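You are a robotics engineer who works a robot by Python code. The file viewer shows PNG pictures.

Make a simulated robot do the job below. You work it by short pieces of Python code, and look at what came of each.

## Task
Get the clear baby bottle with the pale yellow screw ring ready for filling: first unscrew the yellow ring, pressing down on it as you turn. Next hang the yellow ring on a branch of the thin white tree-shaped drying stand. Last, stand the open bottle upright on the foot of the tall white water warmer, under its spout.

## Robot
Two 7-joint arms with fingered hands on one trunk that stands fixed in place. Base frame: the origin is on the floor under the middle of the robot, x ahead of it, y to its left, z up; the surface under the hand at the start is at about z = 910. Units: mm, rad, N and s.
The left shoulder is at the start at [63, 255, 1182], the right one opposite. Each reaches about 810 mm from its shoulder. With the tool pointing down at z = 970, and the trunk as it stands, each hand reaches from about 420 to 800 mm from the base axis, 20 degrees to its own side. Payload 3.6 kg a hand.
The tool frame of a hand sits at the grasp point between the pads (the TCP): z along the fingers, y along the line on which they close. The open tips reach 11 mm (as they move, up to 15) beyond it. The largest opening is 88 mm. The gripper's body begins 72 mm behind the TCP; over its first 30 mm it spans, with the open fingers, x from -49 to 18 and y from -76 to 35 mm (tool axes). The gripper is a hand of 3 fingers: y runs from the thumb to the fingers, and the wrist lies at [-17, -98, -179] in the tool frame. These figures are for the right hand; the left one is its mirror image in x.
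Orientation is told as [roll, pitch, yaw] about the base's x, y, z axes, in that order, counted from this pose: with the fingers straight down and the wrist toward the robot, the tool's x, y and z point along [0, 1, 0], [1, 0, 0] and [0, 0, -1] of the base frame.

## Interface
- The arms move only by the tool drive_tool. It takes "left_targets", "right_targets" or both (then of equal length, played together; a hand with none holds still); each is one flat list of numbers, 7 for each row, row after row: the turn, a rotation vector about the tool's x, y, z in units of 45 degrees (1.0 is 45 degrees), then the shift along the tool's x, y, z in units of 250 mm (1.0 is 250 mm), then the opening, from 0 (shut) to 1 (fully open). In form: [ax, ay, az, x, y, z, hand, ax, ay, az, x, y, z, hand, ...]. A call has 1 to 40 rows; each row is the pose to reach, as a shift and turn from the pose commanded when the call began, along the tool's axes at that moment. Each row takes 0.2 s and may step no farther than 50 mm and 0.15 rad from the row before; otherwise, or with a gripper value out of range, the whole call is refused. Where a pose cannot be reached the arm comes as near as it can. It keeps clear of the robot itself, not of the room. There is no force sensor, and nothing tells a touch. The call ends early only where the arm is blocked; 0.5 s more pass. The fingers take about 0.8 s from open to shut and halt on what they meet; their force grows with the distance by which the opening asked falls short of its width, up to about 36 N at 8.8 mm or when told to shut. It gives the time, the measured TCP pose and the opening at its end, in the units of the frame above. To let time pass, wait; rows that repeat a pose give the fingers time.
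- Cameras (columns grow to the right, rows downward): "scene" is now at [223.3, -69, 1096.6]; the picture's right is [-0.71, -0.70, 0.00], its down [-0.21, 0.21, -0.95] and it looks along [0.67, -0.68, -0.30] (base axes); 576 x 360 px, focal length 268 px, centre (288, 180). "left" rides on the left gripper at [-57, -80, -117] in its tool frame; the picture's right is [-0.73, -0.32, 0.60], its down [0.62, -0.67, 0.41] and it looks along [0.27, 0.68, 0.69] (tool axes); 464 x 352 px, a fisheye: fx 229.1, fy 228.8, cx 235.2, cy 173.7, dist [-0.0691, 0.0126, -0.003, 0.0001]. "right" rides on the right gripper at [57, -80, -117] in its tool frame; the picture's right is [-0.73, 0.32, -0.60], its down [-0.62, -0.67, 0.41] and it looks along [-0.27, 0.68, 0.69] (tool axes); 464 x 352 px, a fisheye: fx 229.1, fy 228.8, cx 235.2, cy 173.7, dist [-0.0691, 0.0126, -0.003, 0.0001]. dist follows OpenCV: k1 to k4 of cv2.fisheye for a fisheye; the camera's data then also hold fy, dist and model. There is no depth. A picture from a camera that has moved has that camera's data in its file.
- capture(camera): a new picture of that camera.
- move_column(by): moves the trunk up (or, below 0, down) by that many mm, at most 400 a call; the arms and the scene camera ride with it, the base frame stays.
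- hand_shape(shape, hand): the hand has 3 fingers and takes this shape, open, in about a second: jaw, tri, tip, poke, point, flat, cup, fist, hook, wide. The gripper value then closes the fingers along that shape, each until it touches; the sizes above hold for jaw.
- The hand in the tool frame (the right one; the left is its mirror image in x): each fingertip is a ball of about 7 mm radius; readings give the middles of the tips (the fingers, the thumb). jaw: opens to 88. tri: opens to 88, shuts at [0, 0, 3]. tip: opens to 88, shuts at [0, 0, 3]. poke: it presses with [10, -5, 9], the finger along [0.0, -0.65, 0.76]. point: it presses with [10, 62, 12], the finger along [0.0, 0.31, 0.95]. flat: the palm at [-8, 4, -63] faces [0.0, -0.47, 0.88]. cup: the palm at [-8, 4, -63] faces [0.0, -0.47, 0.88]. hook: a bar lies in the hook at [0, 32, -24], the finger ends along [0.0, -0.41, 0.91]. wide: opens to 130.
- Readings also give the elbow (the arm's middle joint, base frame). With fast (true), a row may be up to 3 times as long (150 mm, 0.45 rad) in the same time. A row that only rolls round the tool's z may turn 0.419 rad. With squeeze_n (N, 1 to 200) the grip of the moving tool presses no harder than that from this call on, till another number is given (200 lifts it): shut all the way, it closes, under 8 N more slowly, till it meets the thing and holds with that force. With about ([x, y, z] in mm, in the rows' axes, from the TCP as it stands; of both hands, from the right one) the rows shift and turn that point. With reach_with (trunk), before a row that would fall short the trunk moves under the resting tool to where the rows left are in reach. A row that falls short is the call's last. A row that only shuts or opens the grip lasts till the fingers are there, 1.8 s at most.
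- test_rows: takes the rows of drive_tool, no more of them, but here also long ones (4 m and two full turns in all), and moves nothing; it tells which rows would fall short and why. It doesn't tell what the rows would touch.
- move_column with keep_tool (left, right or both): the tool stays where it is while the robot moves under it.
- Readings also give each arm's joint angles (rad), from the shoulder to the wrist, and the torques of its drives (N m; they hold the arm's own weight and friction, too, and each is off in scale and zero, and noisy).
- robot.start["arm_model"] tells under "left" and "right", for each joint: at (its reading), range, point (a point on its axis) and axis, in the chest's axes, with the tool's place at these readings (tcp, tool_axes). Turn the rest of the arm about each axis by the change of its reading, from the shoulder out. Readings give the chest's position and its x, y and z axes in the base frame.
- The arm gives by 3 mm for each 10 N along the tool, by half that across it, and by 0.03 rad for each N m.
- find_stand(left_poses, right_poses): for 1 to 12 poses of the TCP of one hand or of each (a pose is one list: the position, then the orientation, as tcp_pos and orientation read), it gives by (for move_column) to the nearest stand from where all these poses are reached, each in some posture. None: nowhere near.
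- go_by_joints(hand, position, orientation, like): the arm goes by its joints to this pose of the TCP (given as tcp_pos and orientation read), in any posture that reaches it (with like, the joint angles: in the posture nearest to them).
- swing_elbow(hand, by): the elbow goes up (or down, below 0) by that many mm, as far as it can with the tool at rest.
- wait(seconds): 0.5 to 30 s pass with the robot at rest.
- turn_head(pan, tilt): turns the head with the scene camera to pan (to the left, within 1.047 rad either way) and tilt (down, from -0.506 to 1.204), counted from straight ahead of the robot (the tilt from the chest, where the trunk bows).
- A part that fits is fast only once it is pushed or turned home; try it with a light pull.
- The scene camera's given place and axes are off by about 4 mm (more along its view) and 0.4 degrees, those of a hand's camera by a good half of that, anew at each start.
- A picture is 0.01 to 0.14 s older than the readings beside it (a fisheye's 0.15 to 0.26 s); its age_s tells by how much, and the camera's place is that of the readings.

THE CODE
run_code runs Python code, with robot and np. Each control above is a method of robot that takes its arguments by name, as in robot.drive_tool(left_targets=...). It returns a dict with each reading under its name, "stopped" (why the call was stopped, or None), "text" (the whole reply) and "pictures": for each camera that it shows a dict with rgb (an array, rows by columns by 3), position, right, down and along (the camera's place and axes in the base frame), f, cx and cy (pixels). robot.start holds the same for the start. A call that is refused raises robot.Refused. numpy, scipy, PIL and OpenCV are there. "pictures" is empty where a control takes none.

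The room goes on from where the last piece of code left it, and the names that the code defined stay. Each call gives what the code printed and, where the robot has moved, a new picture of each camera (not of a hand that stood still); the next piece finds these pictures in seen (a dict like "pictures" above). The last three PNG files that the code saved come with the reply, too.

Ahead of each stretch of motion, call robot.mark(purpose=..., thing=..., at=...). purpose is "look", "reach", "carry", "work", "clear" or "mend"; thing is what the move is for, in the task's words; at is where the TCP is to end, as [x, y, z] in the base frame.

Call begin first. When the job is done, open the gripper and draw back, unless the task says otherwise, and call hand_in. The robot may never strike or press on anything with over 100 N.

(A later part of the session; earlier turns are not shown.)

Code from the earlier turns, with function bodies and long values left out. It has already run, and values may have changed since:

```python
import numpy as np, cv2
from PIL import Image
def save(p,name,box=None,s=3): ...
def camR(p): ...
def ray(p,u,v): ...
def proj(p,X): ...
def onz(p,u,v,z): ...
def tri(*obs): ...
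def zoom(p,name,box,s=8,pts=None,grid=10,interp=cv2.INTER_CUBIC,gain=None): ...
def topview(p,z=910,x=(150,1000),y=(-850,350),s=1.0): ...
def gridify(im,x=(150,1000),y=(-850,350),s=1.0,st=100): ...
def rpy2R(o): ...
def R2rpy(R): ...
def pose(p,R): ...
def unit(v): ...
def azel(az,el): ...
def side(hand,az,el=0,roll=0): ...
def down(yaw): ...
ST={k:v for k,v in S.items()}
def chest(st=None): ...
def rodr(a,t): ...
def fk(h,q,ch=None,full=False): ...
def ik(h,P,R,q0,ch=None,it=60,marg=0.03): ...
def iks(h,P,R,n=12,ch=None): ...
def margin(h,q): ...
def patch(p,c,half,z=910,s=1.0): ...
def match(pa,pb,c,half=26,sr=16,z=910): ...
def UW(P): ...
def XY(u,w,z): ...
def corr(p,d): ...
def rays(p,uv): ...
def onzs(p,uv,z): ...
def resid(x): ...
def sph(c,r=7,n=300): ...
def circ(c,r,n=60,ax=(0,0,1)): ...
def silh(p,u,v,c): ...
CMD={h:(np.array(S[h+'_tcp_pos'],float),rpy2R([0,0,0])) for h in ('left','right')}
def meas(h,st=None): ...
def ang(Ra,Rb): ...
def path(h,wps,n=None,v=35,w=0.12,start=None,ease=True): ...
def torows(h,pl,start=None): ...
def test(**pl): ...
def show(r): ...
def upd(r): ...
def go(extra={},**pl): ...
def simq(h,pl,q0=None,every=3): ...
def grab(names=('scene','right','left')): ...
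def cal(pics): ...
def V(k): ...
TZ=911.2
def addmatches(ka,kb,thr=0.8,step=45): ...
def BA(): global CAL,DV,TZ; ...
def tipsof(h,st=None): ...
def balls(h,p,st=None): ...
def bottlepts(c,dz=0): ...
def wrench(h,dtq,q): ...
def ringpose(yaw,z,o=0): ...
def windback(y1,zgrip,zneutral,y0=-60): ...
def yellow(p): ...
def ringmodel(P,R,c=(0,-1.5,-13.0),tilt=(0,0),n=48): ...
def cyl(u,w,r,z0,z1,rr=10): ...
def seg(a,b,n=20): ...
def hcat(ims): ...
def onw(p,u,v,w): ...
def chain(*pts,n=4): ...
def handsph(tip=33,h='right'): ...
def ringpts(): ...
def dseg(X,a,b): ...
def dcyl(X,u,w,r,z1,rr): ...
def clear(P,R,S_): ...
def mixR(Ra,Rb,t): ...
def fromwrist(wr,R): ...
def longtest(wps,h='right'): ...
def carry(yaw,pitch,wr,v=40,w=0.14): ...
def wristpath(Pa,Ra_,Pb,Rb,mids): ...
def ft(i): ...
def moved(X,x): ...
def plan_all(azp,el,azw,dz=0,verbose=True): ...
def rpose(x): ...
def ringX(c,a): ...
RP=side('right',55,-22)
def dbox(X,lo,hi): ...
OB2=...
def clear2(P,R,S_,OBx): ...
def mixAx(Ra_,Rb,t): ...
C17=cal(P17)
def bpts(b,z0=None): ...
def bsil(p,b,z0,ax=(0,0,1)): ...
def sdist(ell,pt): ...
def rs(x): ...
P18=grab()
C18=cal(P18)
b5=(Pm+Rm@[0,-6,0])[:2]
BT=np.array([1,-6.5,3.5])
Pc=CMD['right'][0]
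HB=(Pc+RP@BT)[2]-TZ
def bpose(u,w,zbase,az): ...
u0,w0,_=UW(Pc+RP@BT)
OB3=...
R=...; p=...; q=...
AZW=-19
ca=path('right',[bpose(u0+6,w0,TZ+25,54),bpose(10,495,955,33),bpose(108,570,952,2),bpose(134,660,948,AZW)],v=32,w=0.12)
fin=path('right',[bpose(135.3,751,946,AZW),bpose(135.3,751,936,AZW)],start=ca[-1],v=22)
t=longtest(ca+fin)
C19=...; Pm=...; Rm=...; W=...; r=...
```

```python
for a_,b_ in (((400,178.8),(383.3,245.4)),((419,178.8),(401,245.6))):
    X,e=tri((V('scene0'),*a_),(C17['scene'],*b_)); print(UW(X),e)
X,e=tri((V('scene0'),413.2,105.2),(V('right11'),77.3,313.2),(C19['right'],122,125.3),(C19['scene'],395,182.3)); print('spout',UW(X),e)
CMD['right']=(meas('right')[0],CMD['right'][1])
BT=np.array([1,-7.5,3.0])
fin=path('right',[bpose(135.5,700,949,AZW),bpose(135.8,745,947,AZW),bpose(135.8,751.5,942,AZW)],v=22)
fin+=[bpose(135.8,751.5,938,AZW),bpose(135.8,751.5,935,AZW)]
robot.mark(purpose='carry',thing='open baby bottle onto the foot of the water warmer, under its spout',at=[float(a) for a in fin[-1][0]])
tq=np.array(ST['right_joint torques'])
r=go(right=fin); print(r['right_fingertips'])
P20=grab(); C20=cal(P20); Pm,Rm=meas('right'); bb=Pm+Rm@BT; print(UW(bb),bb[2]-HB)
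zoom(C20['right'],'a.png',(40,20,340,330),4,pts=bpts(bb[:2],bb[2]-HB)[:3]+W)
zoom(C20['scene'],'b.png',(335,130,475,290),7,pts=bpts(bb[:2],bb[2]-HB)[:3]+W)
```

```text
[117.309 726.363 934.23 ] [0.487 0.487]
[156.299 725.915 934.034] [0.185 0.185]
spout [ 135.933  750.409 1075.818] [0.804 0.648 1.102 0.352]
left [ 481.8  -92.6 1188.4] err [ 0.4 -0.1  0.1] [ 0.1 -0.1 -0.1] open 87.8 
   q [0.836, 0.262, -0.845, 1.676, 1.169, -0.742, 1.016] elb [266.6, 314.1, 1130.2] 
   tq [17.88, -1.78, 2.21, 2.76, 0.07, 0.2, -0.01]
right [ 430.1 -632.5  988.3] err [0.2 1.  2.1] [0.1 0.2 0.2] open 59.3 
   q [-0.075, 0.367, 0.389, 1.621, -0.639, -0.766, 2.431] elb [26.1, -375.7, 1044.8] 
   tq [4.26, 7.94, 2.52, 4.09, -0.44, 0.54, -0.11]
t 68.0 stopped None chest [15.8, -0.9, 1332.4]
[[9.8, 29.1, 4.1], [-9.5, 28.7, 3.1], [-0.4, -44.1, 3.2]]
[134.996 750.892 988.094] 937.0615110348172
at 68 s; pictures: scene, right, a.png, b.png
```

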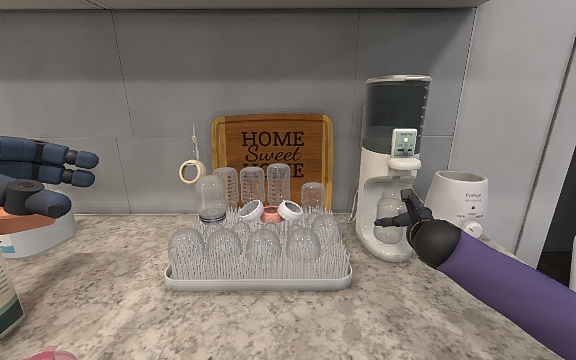

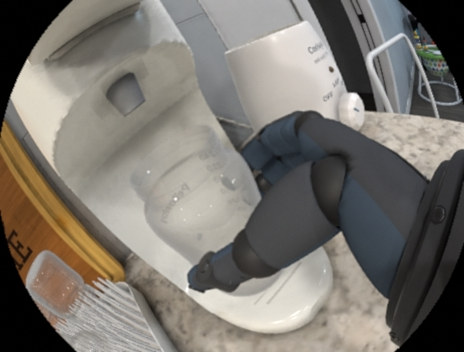

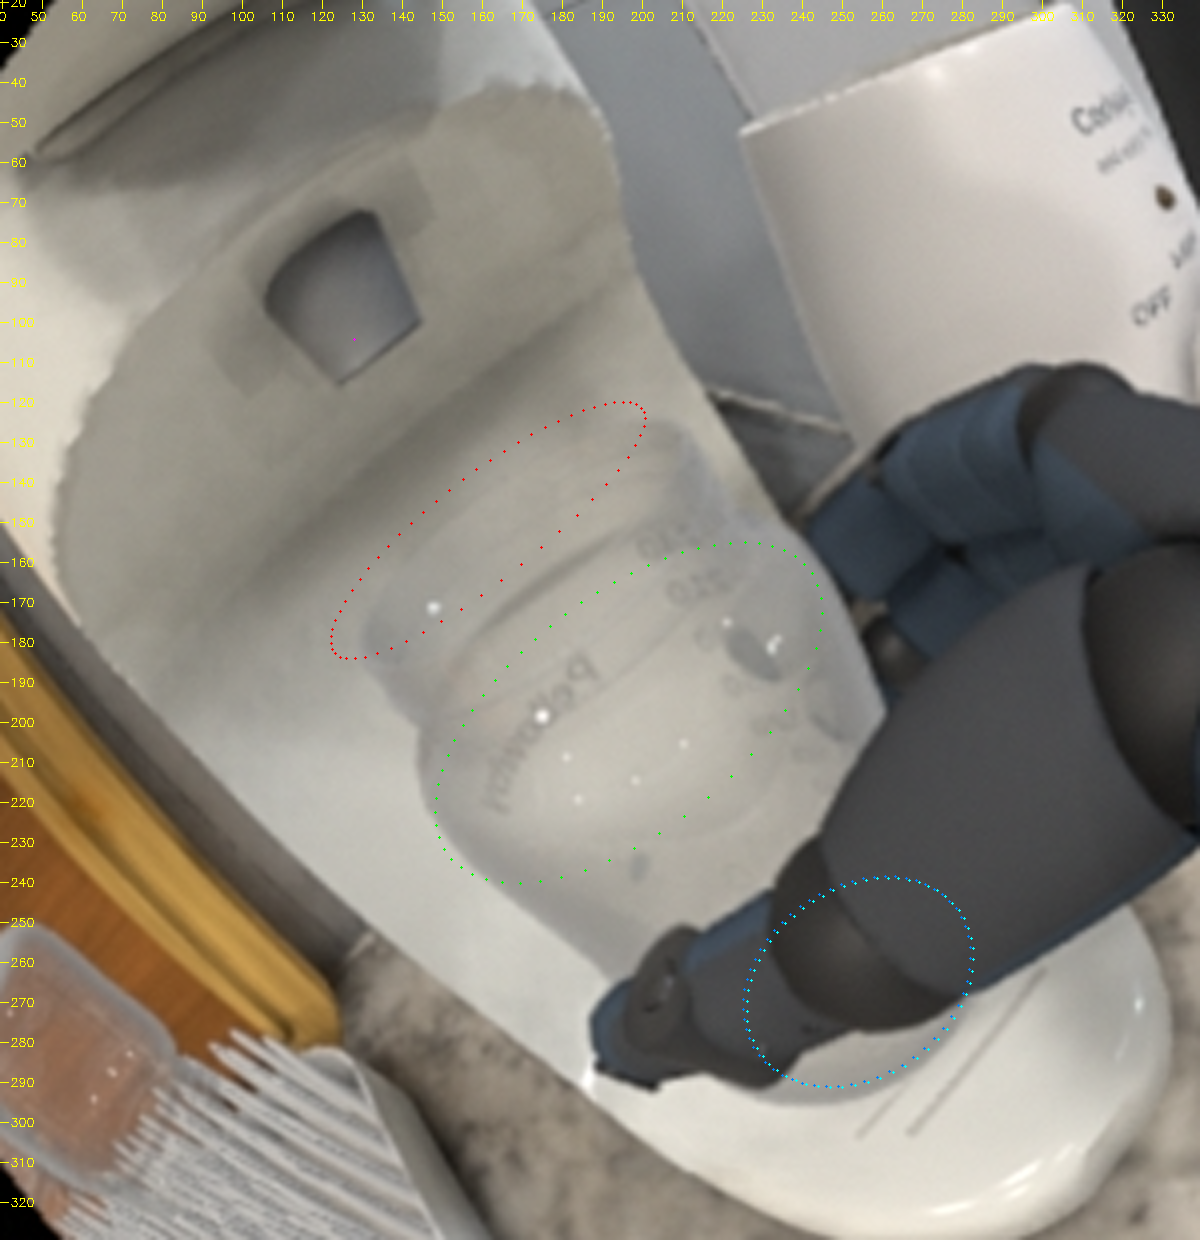

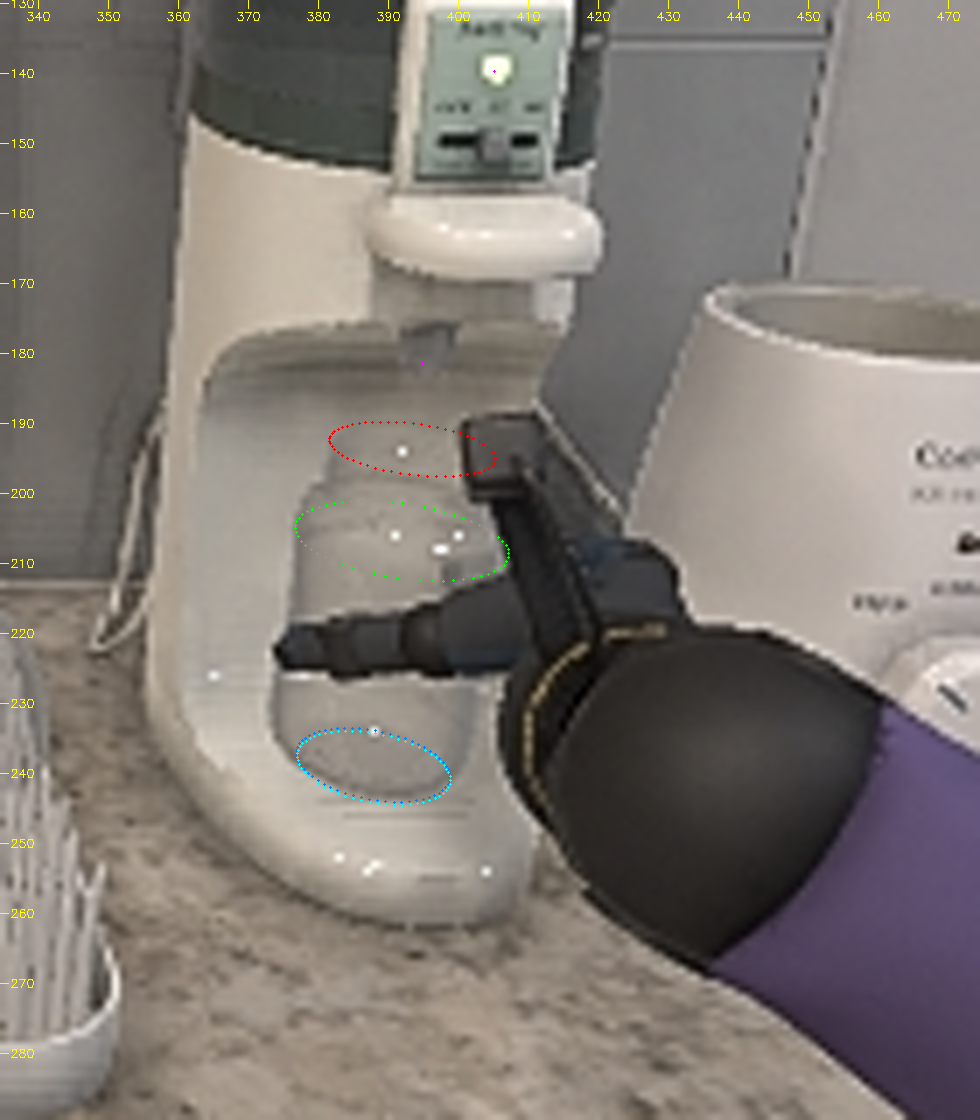

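```python
pl=[bpose(136,751.5,932.3,AZW)]
robot.mark(purpose='carry',thing='open baby bottle: set it down on the foot of the water warmer',at=[float(a) for a in pl[-1][0]])
r=go(right=pl); print(r['right_fingertips'])
Pq,Rq,_=pl[-1]
robot.mark(purpose='clear',thing='open baby bottle: let go',at=[float(a) for a in Pq])
r=go(right=[(Pq,Rq,1.0)]); print(r['right_fingertips'])
P21=grab(); C21=cal(P21)
bs=XY(135.5,751,0)[:2]
zoom(C21['right'],'a.png',(40,20,340,330),4,pts=bpts(bs,934))
zoom(C21['scene'],'b.png',(335,130,475,290),7,pts=bpts(bs,934))
```

```text
left [ 481.7  -92.4 1188.5] err [0.3 0.1 0.2] [ 0.1 -0.1 -0.1] open 87.8 
   q [0.836, 0.262, -0.845, 1.676, 1.169, -0.742, 1.014] elb [266.6, 314.1, 1130.2] 
   tq [17.22, -1.79, 2.09, 2.57, 0.14, 0.17, -0.16]
right [ 430.2 -633.7  986.6] err [ 0.4 -0.1  3.1] [-0.   0.1  0.2] open 59.3 
   q [-0.072, 0.365, 0.389, 1.613, -0.648, -0.757, 2.436] elb [28.6, -376.1, 1043.0] 
   tq [3.16, 6.45, 1.85, 2.78, -0.03, 0.17, -0.21]
t 68.3 stopped None chest [15.7, -0.7, 1332.4]
[[9.8, 29.1, 4.1], [-9.5, 28.7, 3.1], [-0.4, -44.1, 3.2]]
left [ 481.8  -92.7 1188.5] err [ 0.4 -0.2  0.2] [ 0.1 -0.1 -0.1] open 87.8 
   q [0.836, 0.262, -0.845, 1.676, 1.169, -0.742, 1.014] elb [266.6, 314.1, 1130.2] 
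   tq [17.62, -1.18, 1.92, 2.73, 0.11, 0.22, -0.04]
right [ 430.3 -633.7  984.4] err [ 0.5 -0.1  0.9] [0.1 0.2 0.2] open 88.0 
   q [-0.072, 0.363, 0.389, 1.611, -0.649, -0.757, 2.438] elb [27.8, -375.1, 1045.6] 
   tq [3.76, 8.43, 2.14, 4.33, -0.31, 0.41, -0.19]
t 69.7 stopped None chest [15.8, -0.9, 1332.4]
[[9.7, 52.0, 4.2], [-9.3, 51.8, 4.4], [-0.3, -52.1, 0.9]]
at 70 s; pictures: scene, right, a.png, b.png
```

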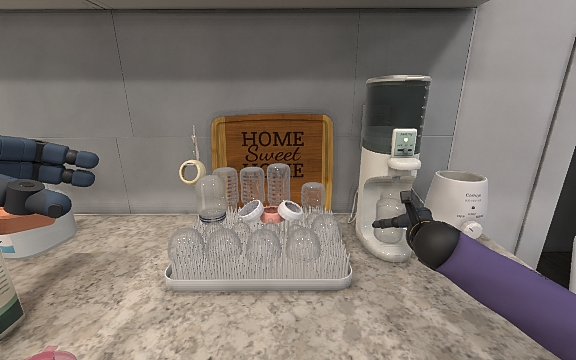

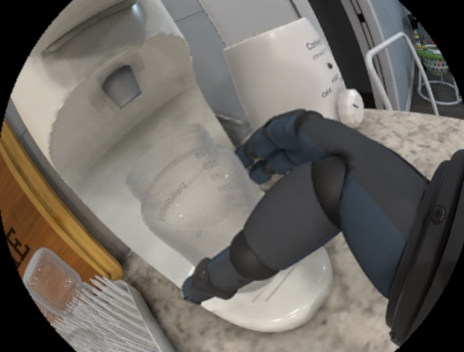

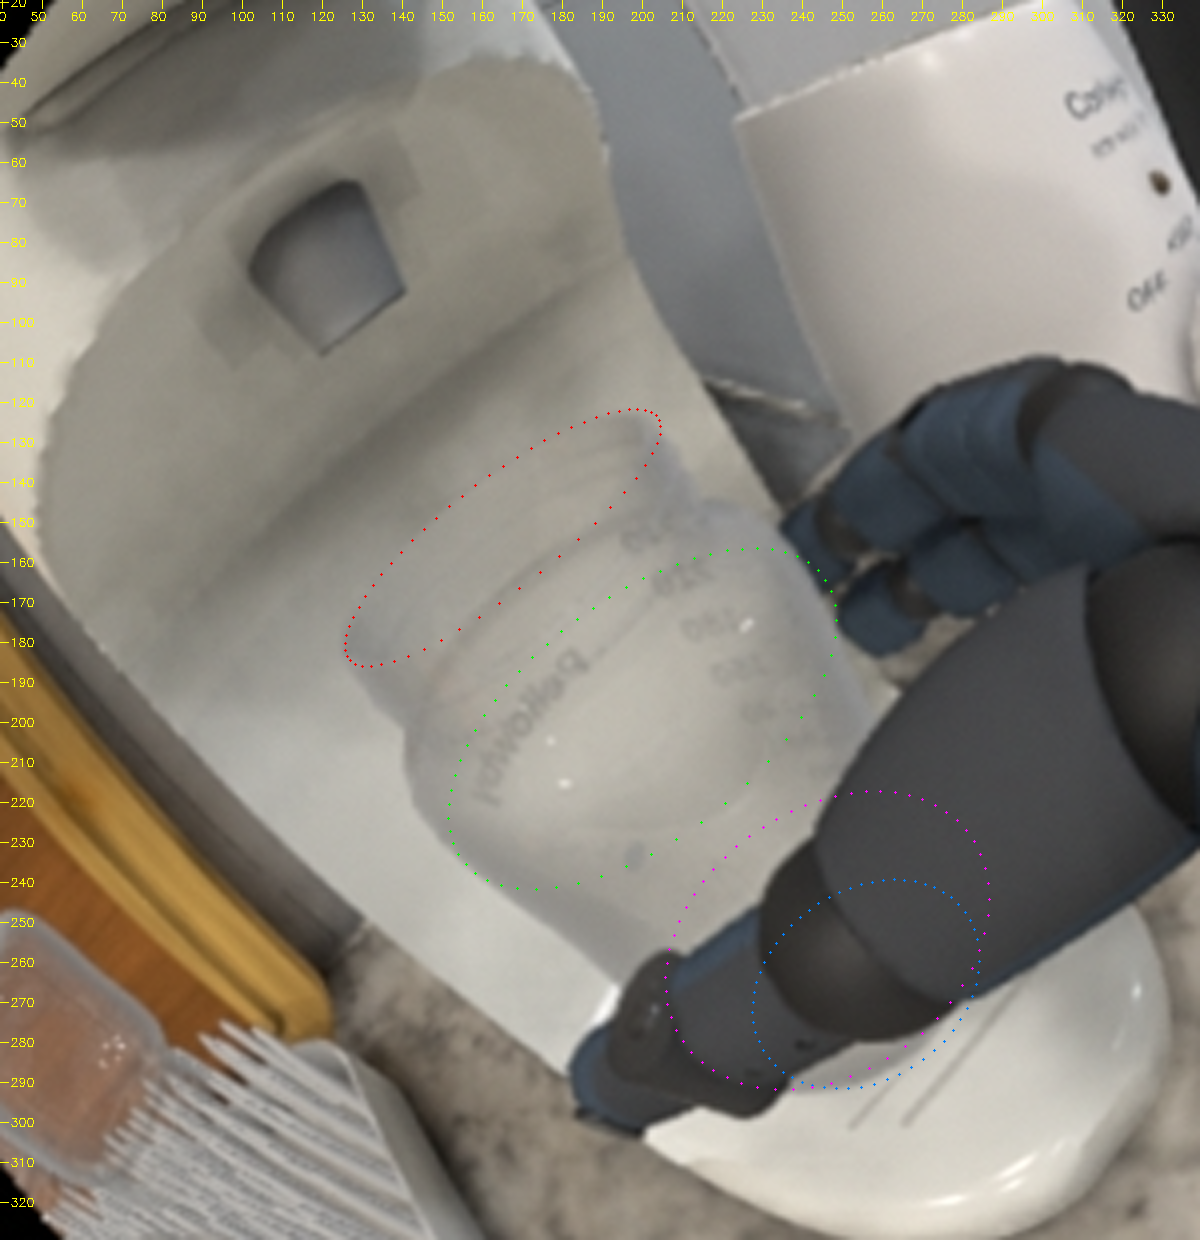

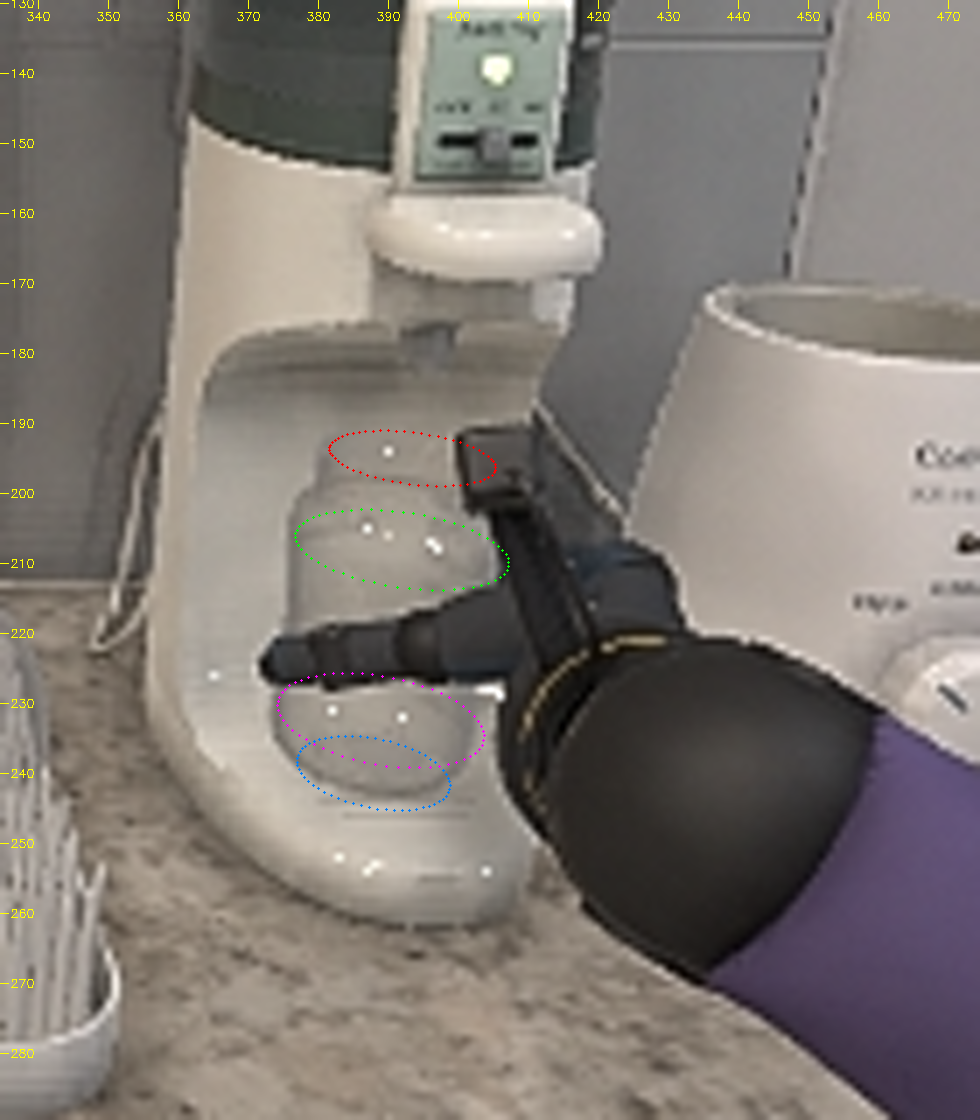

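```python
hz=unit([Rq[0,2],Rq[1,2],0])
END=Pq-150*hz-7*Rq[:,1]+[0,0,55]
pl=path('right',[(Pq-14*hz-6*Rq[:,1]+[0,0,3],Rq,1),(Pq-60*hz-7*Rq[:,1]+[0,0,18],Rq,1),(END,Rq,1)],v=26)
OB3['bottle']=lambda X:dcyl(X,135,752,32,1048,3)
print([list(clear2(p,R,handsph(51),OB3).values()) for p,R,o in pl]); t=longtest(pl); print(t)
if t.startswith('every'):
    robot.mark(purpose='clear',thing='open baby bottle on the water warmer',at=[float(a) for a in END])
    r=go(right=pl)
    P22=grab(); C22=cal(P22)
    zoom(C22['right'],'a.png',(60,60,280,280),5,pts=bpts(bs,935.5)+[seg(XY(135.9,750.4,1076),XY(135.9,750.4,936),30)])
    zoom(C22['scene'],'b.png',(150,60,500,300),4)
    zoom(C22['left'],'c.png',(200,40,420,300),4)
```

```text
[[43, 56, 31, 22, 52, 46, 9], [45, 59, 34, 35, 54, 57, 15], [53, 65, 41, 52, 57, 73, 23], [64, 74, 53, 77, 61, 84, 40], [75, 83, 66, 101, 66, 92, 61], [87, 93, 84, 126, 77, 97, 83], [96, 101, 101, 144, 90, 100, 100], [103, 107, 112, 156, 99, 103, 111], [107, 110, 118, 162, 104, 106, 117]]
every row is in reach
left [ 481.7  -92.5 1188.6] err [0.3 0.  0.3] [ 0.1 -0.1 -0.1] open 87.8 
   q [0.838, 0.26, -0.845, 1.674, 1.171, -0.742, 1.014] elb [266.6, 314.1, 1130.2] 
   tq [16.7, -1.89, 1.52, 2.32, 0.07, 0.17, 0.01]
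right [ 291.1 -578.2 1039. ] err [ 0.9 -0.   0.5] [0.2 0.1 0.1] open 88.0 
   q [-0.571, 0.237, 0.531, 2.21, -0.529, -0.878, 2.396] elb [-116.8, -341.3, 1073.2] 
   tq [-2.77, 5.0, 2.99, 3.82, -0.32, 0.48, -0.15]
t 71.8 stopped None chest [14.3, -1.4, 1333.3]
at 72 s; pictures: scene, right, a.png, b.png, c.png
```

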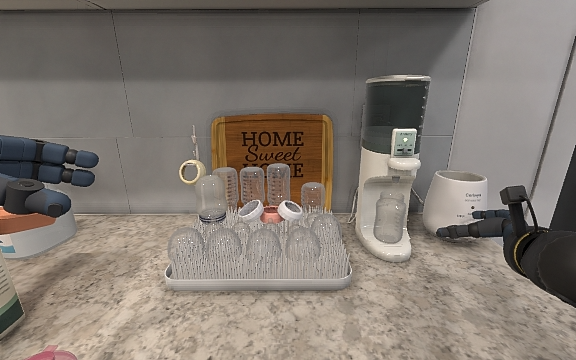

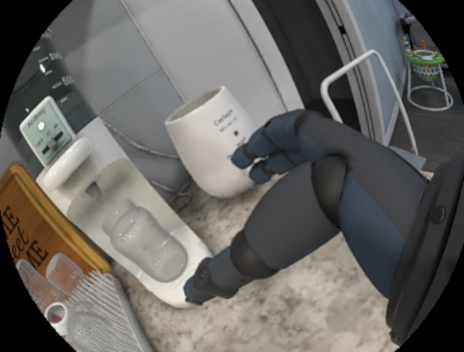

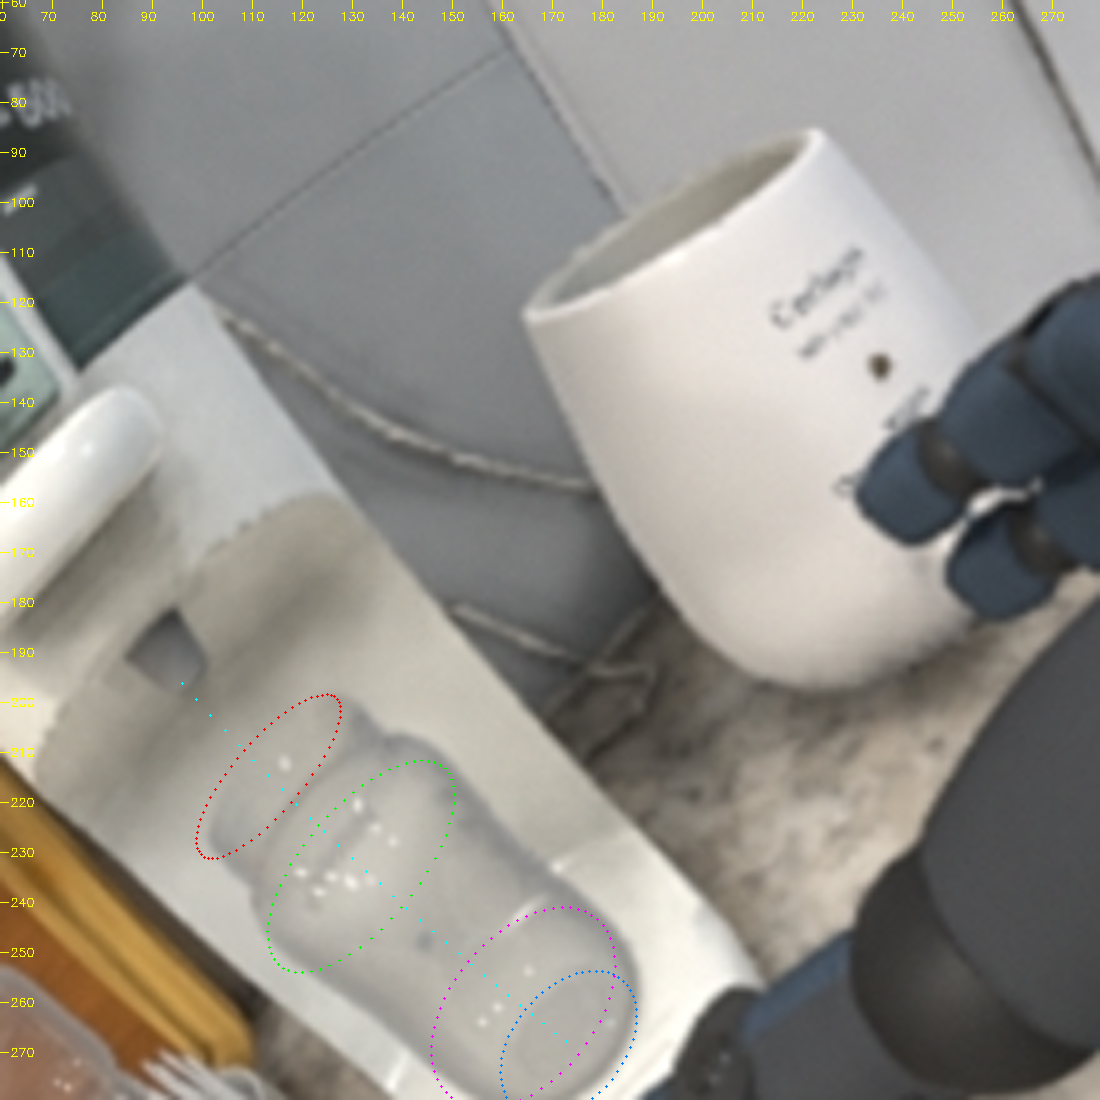

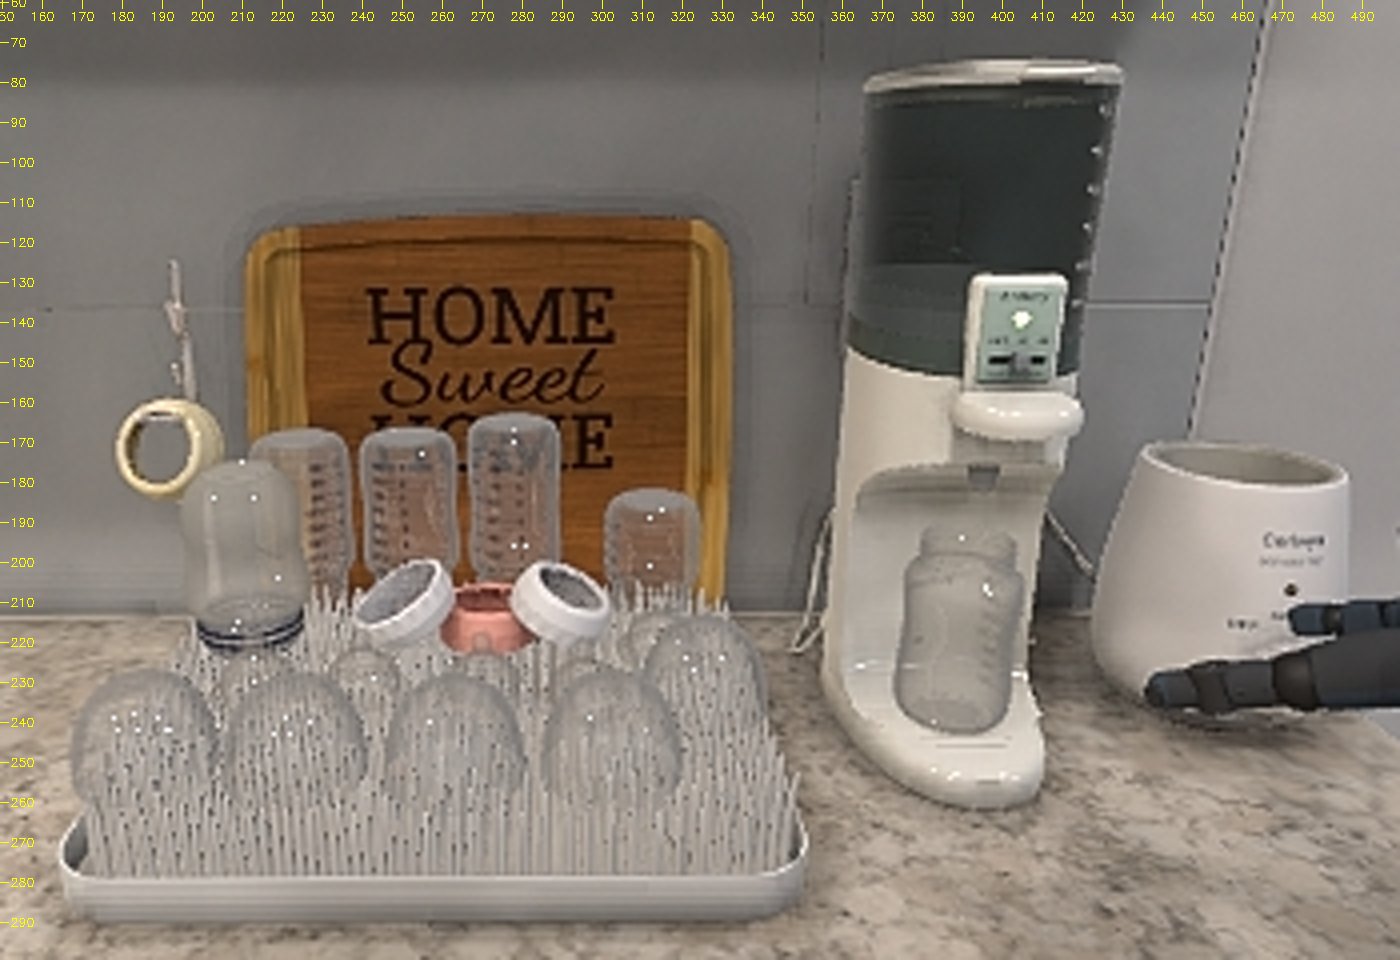

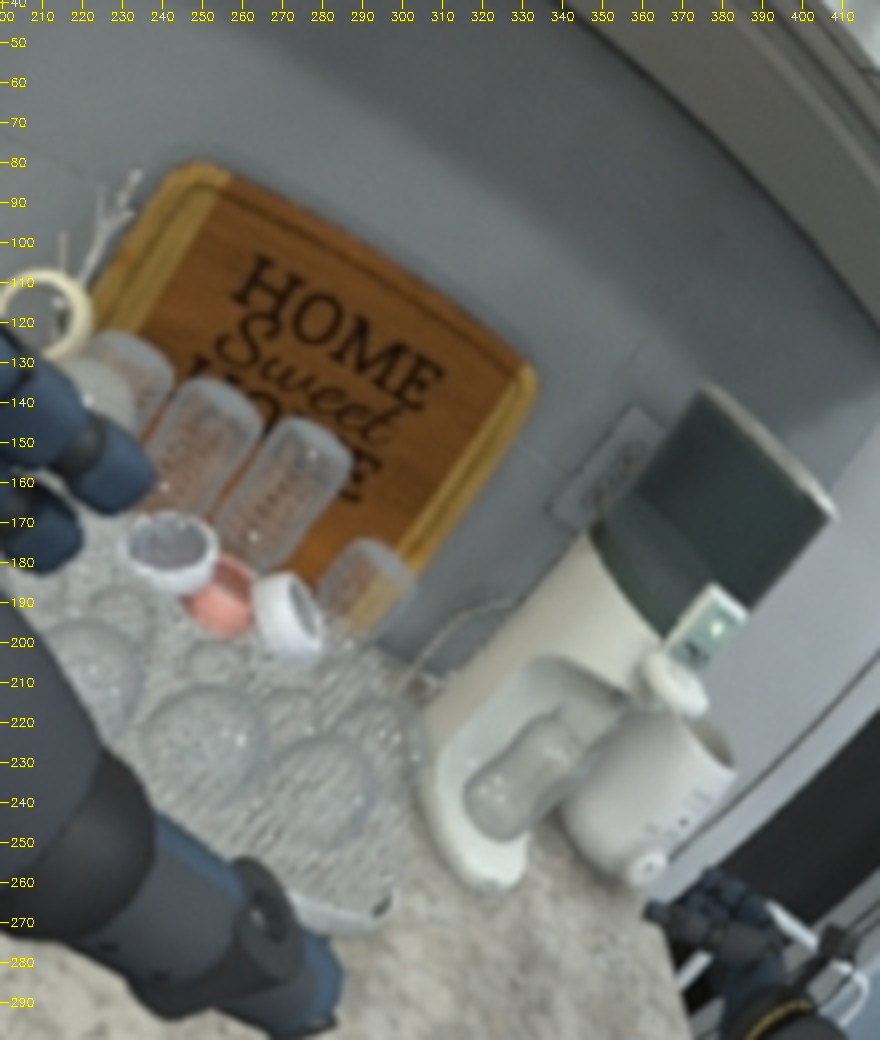

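Request:
hand_in()

```text
Handed in.
```

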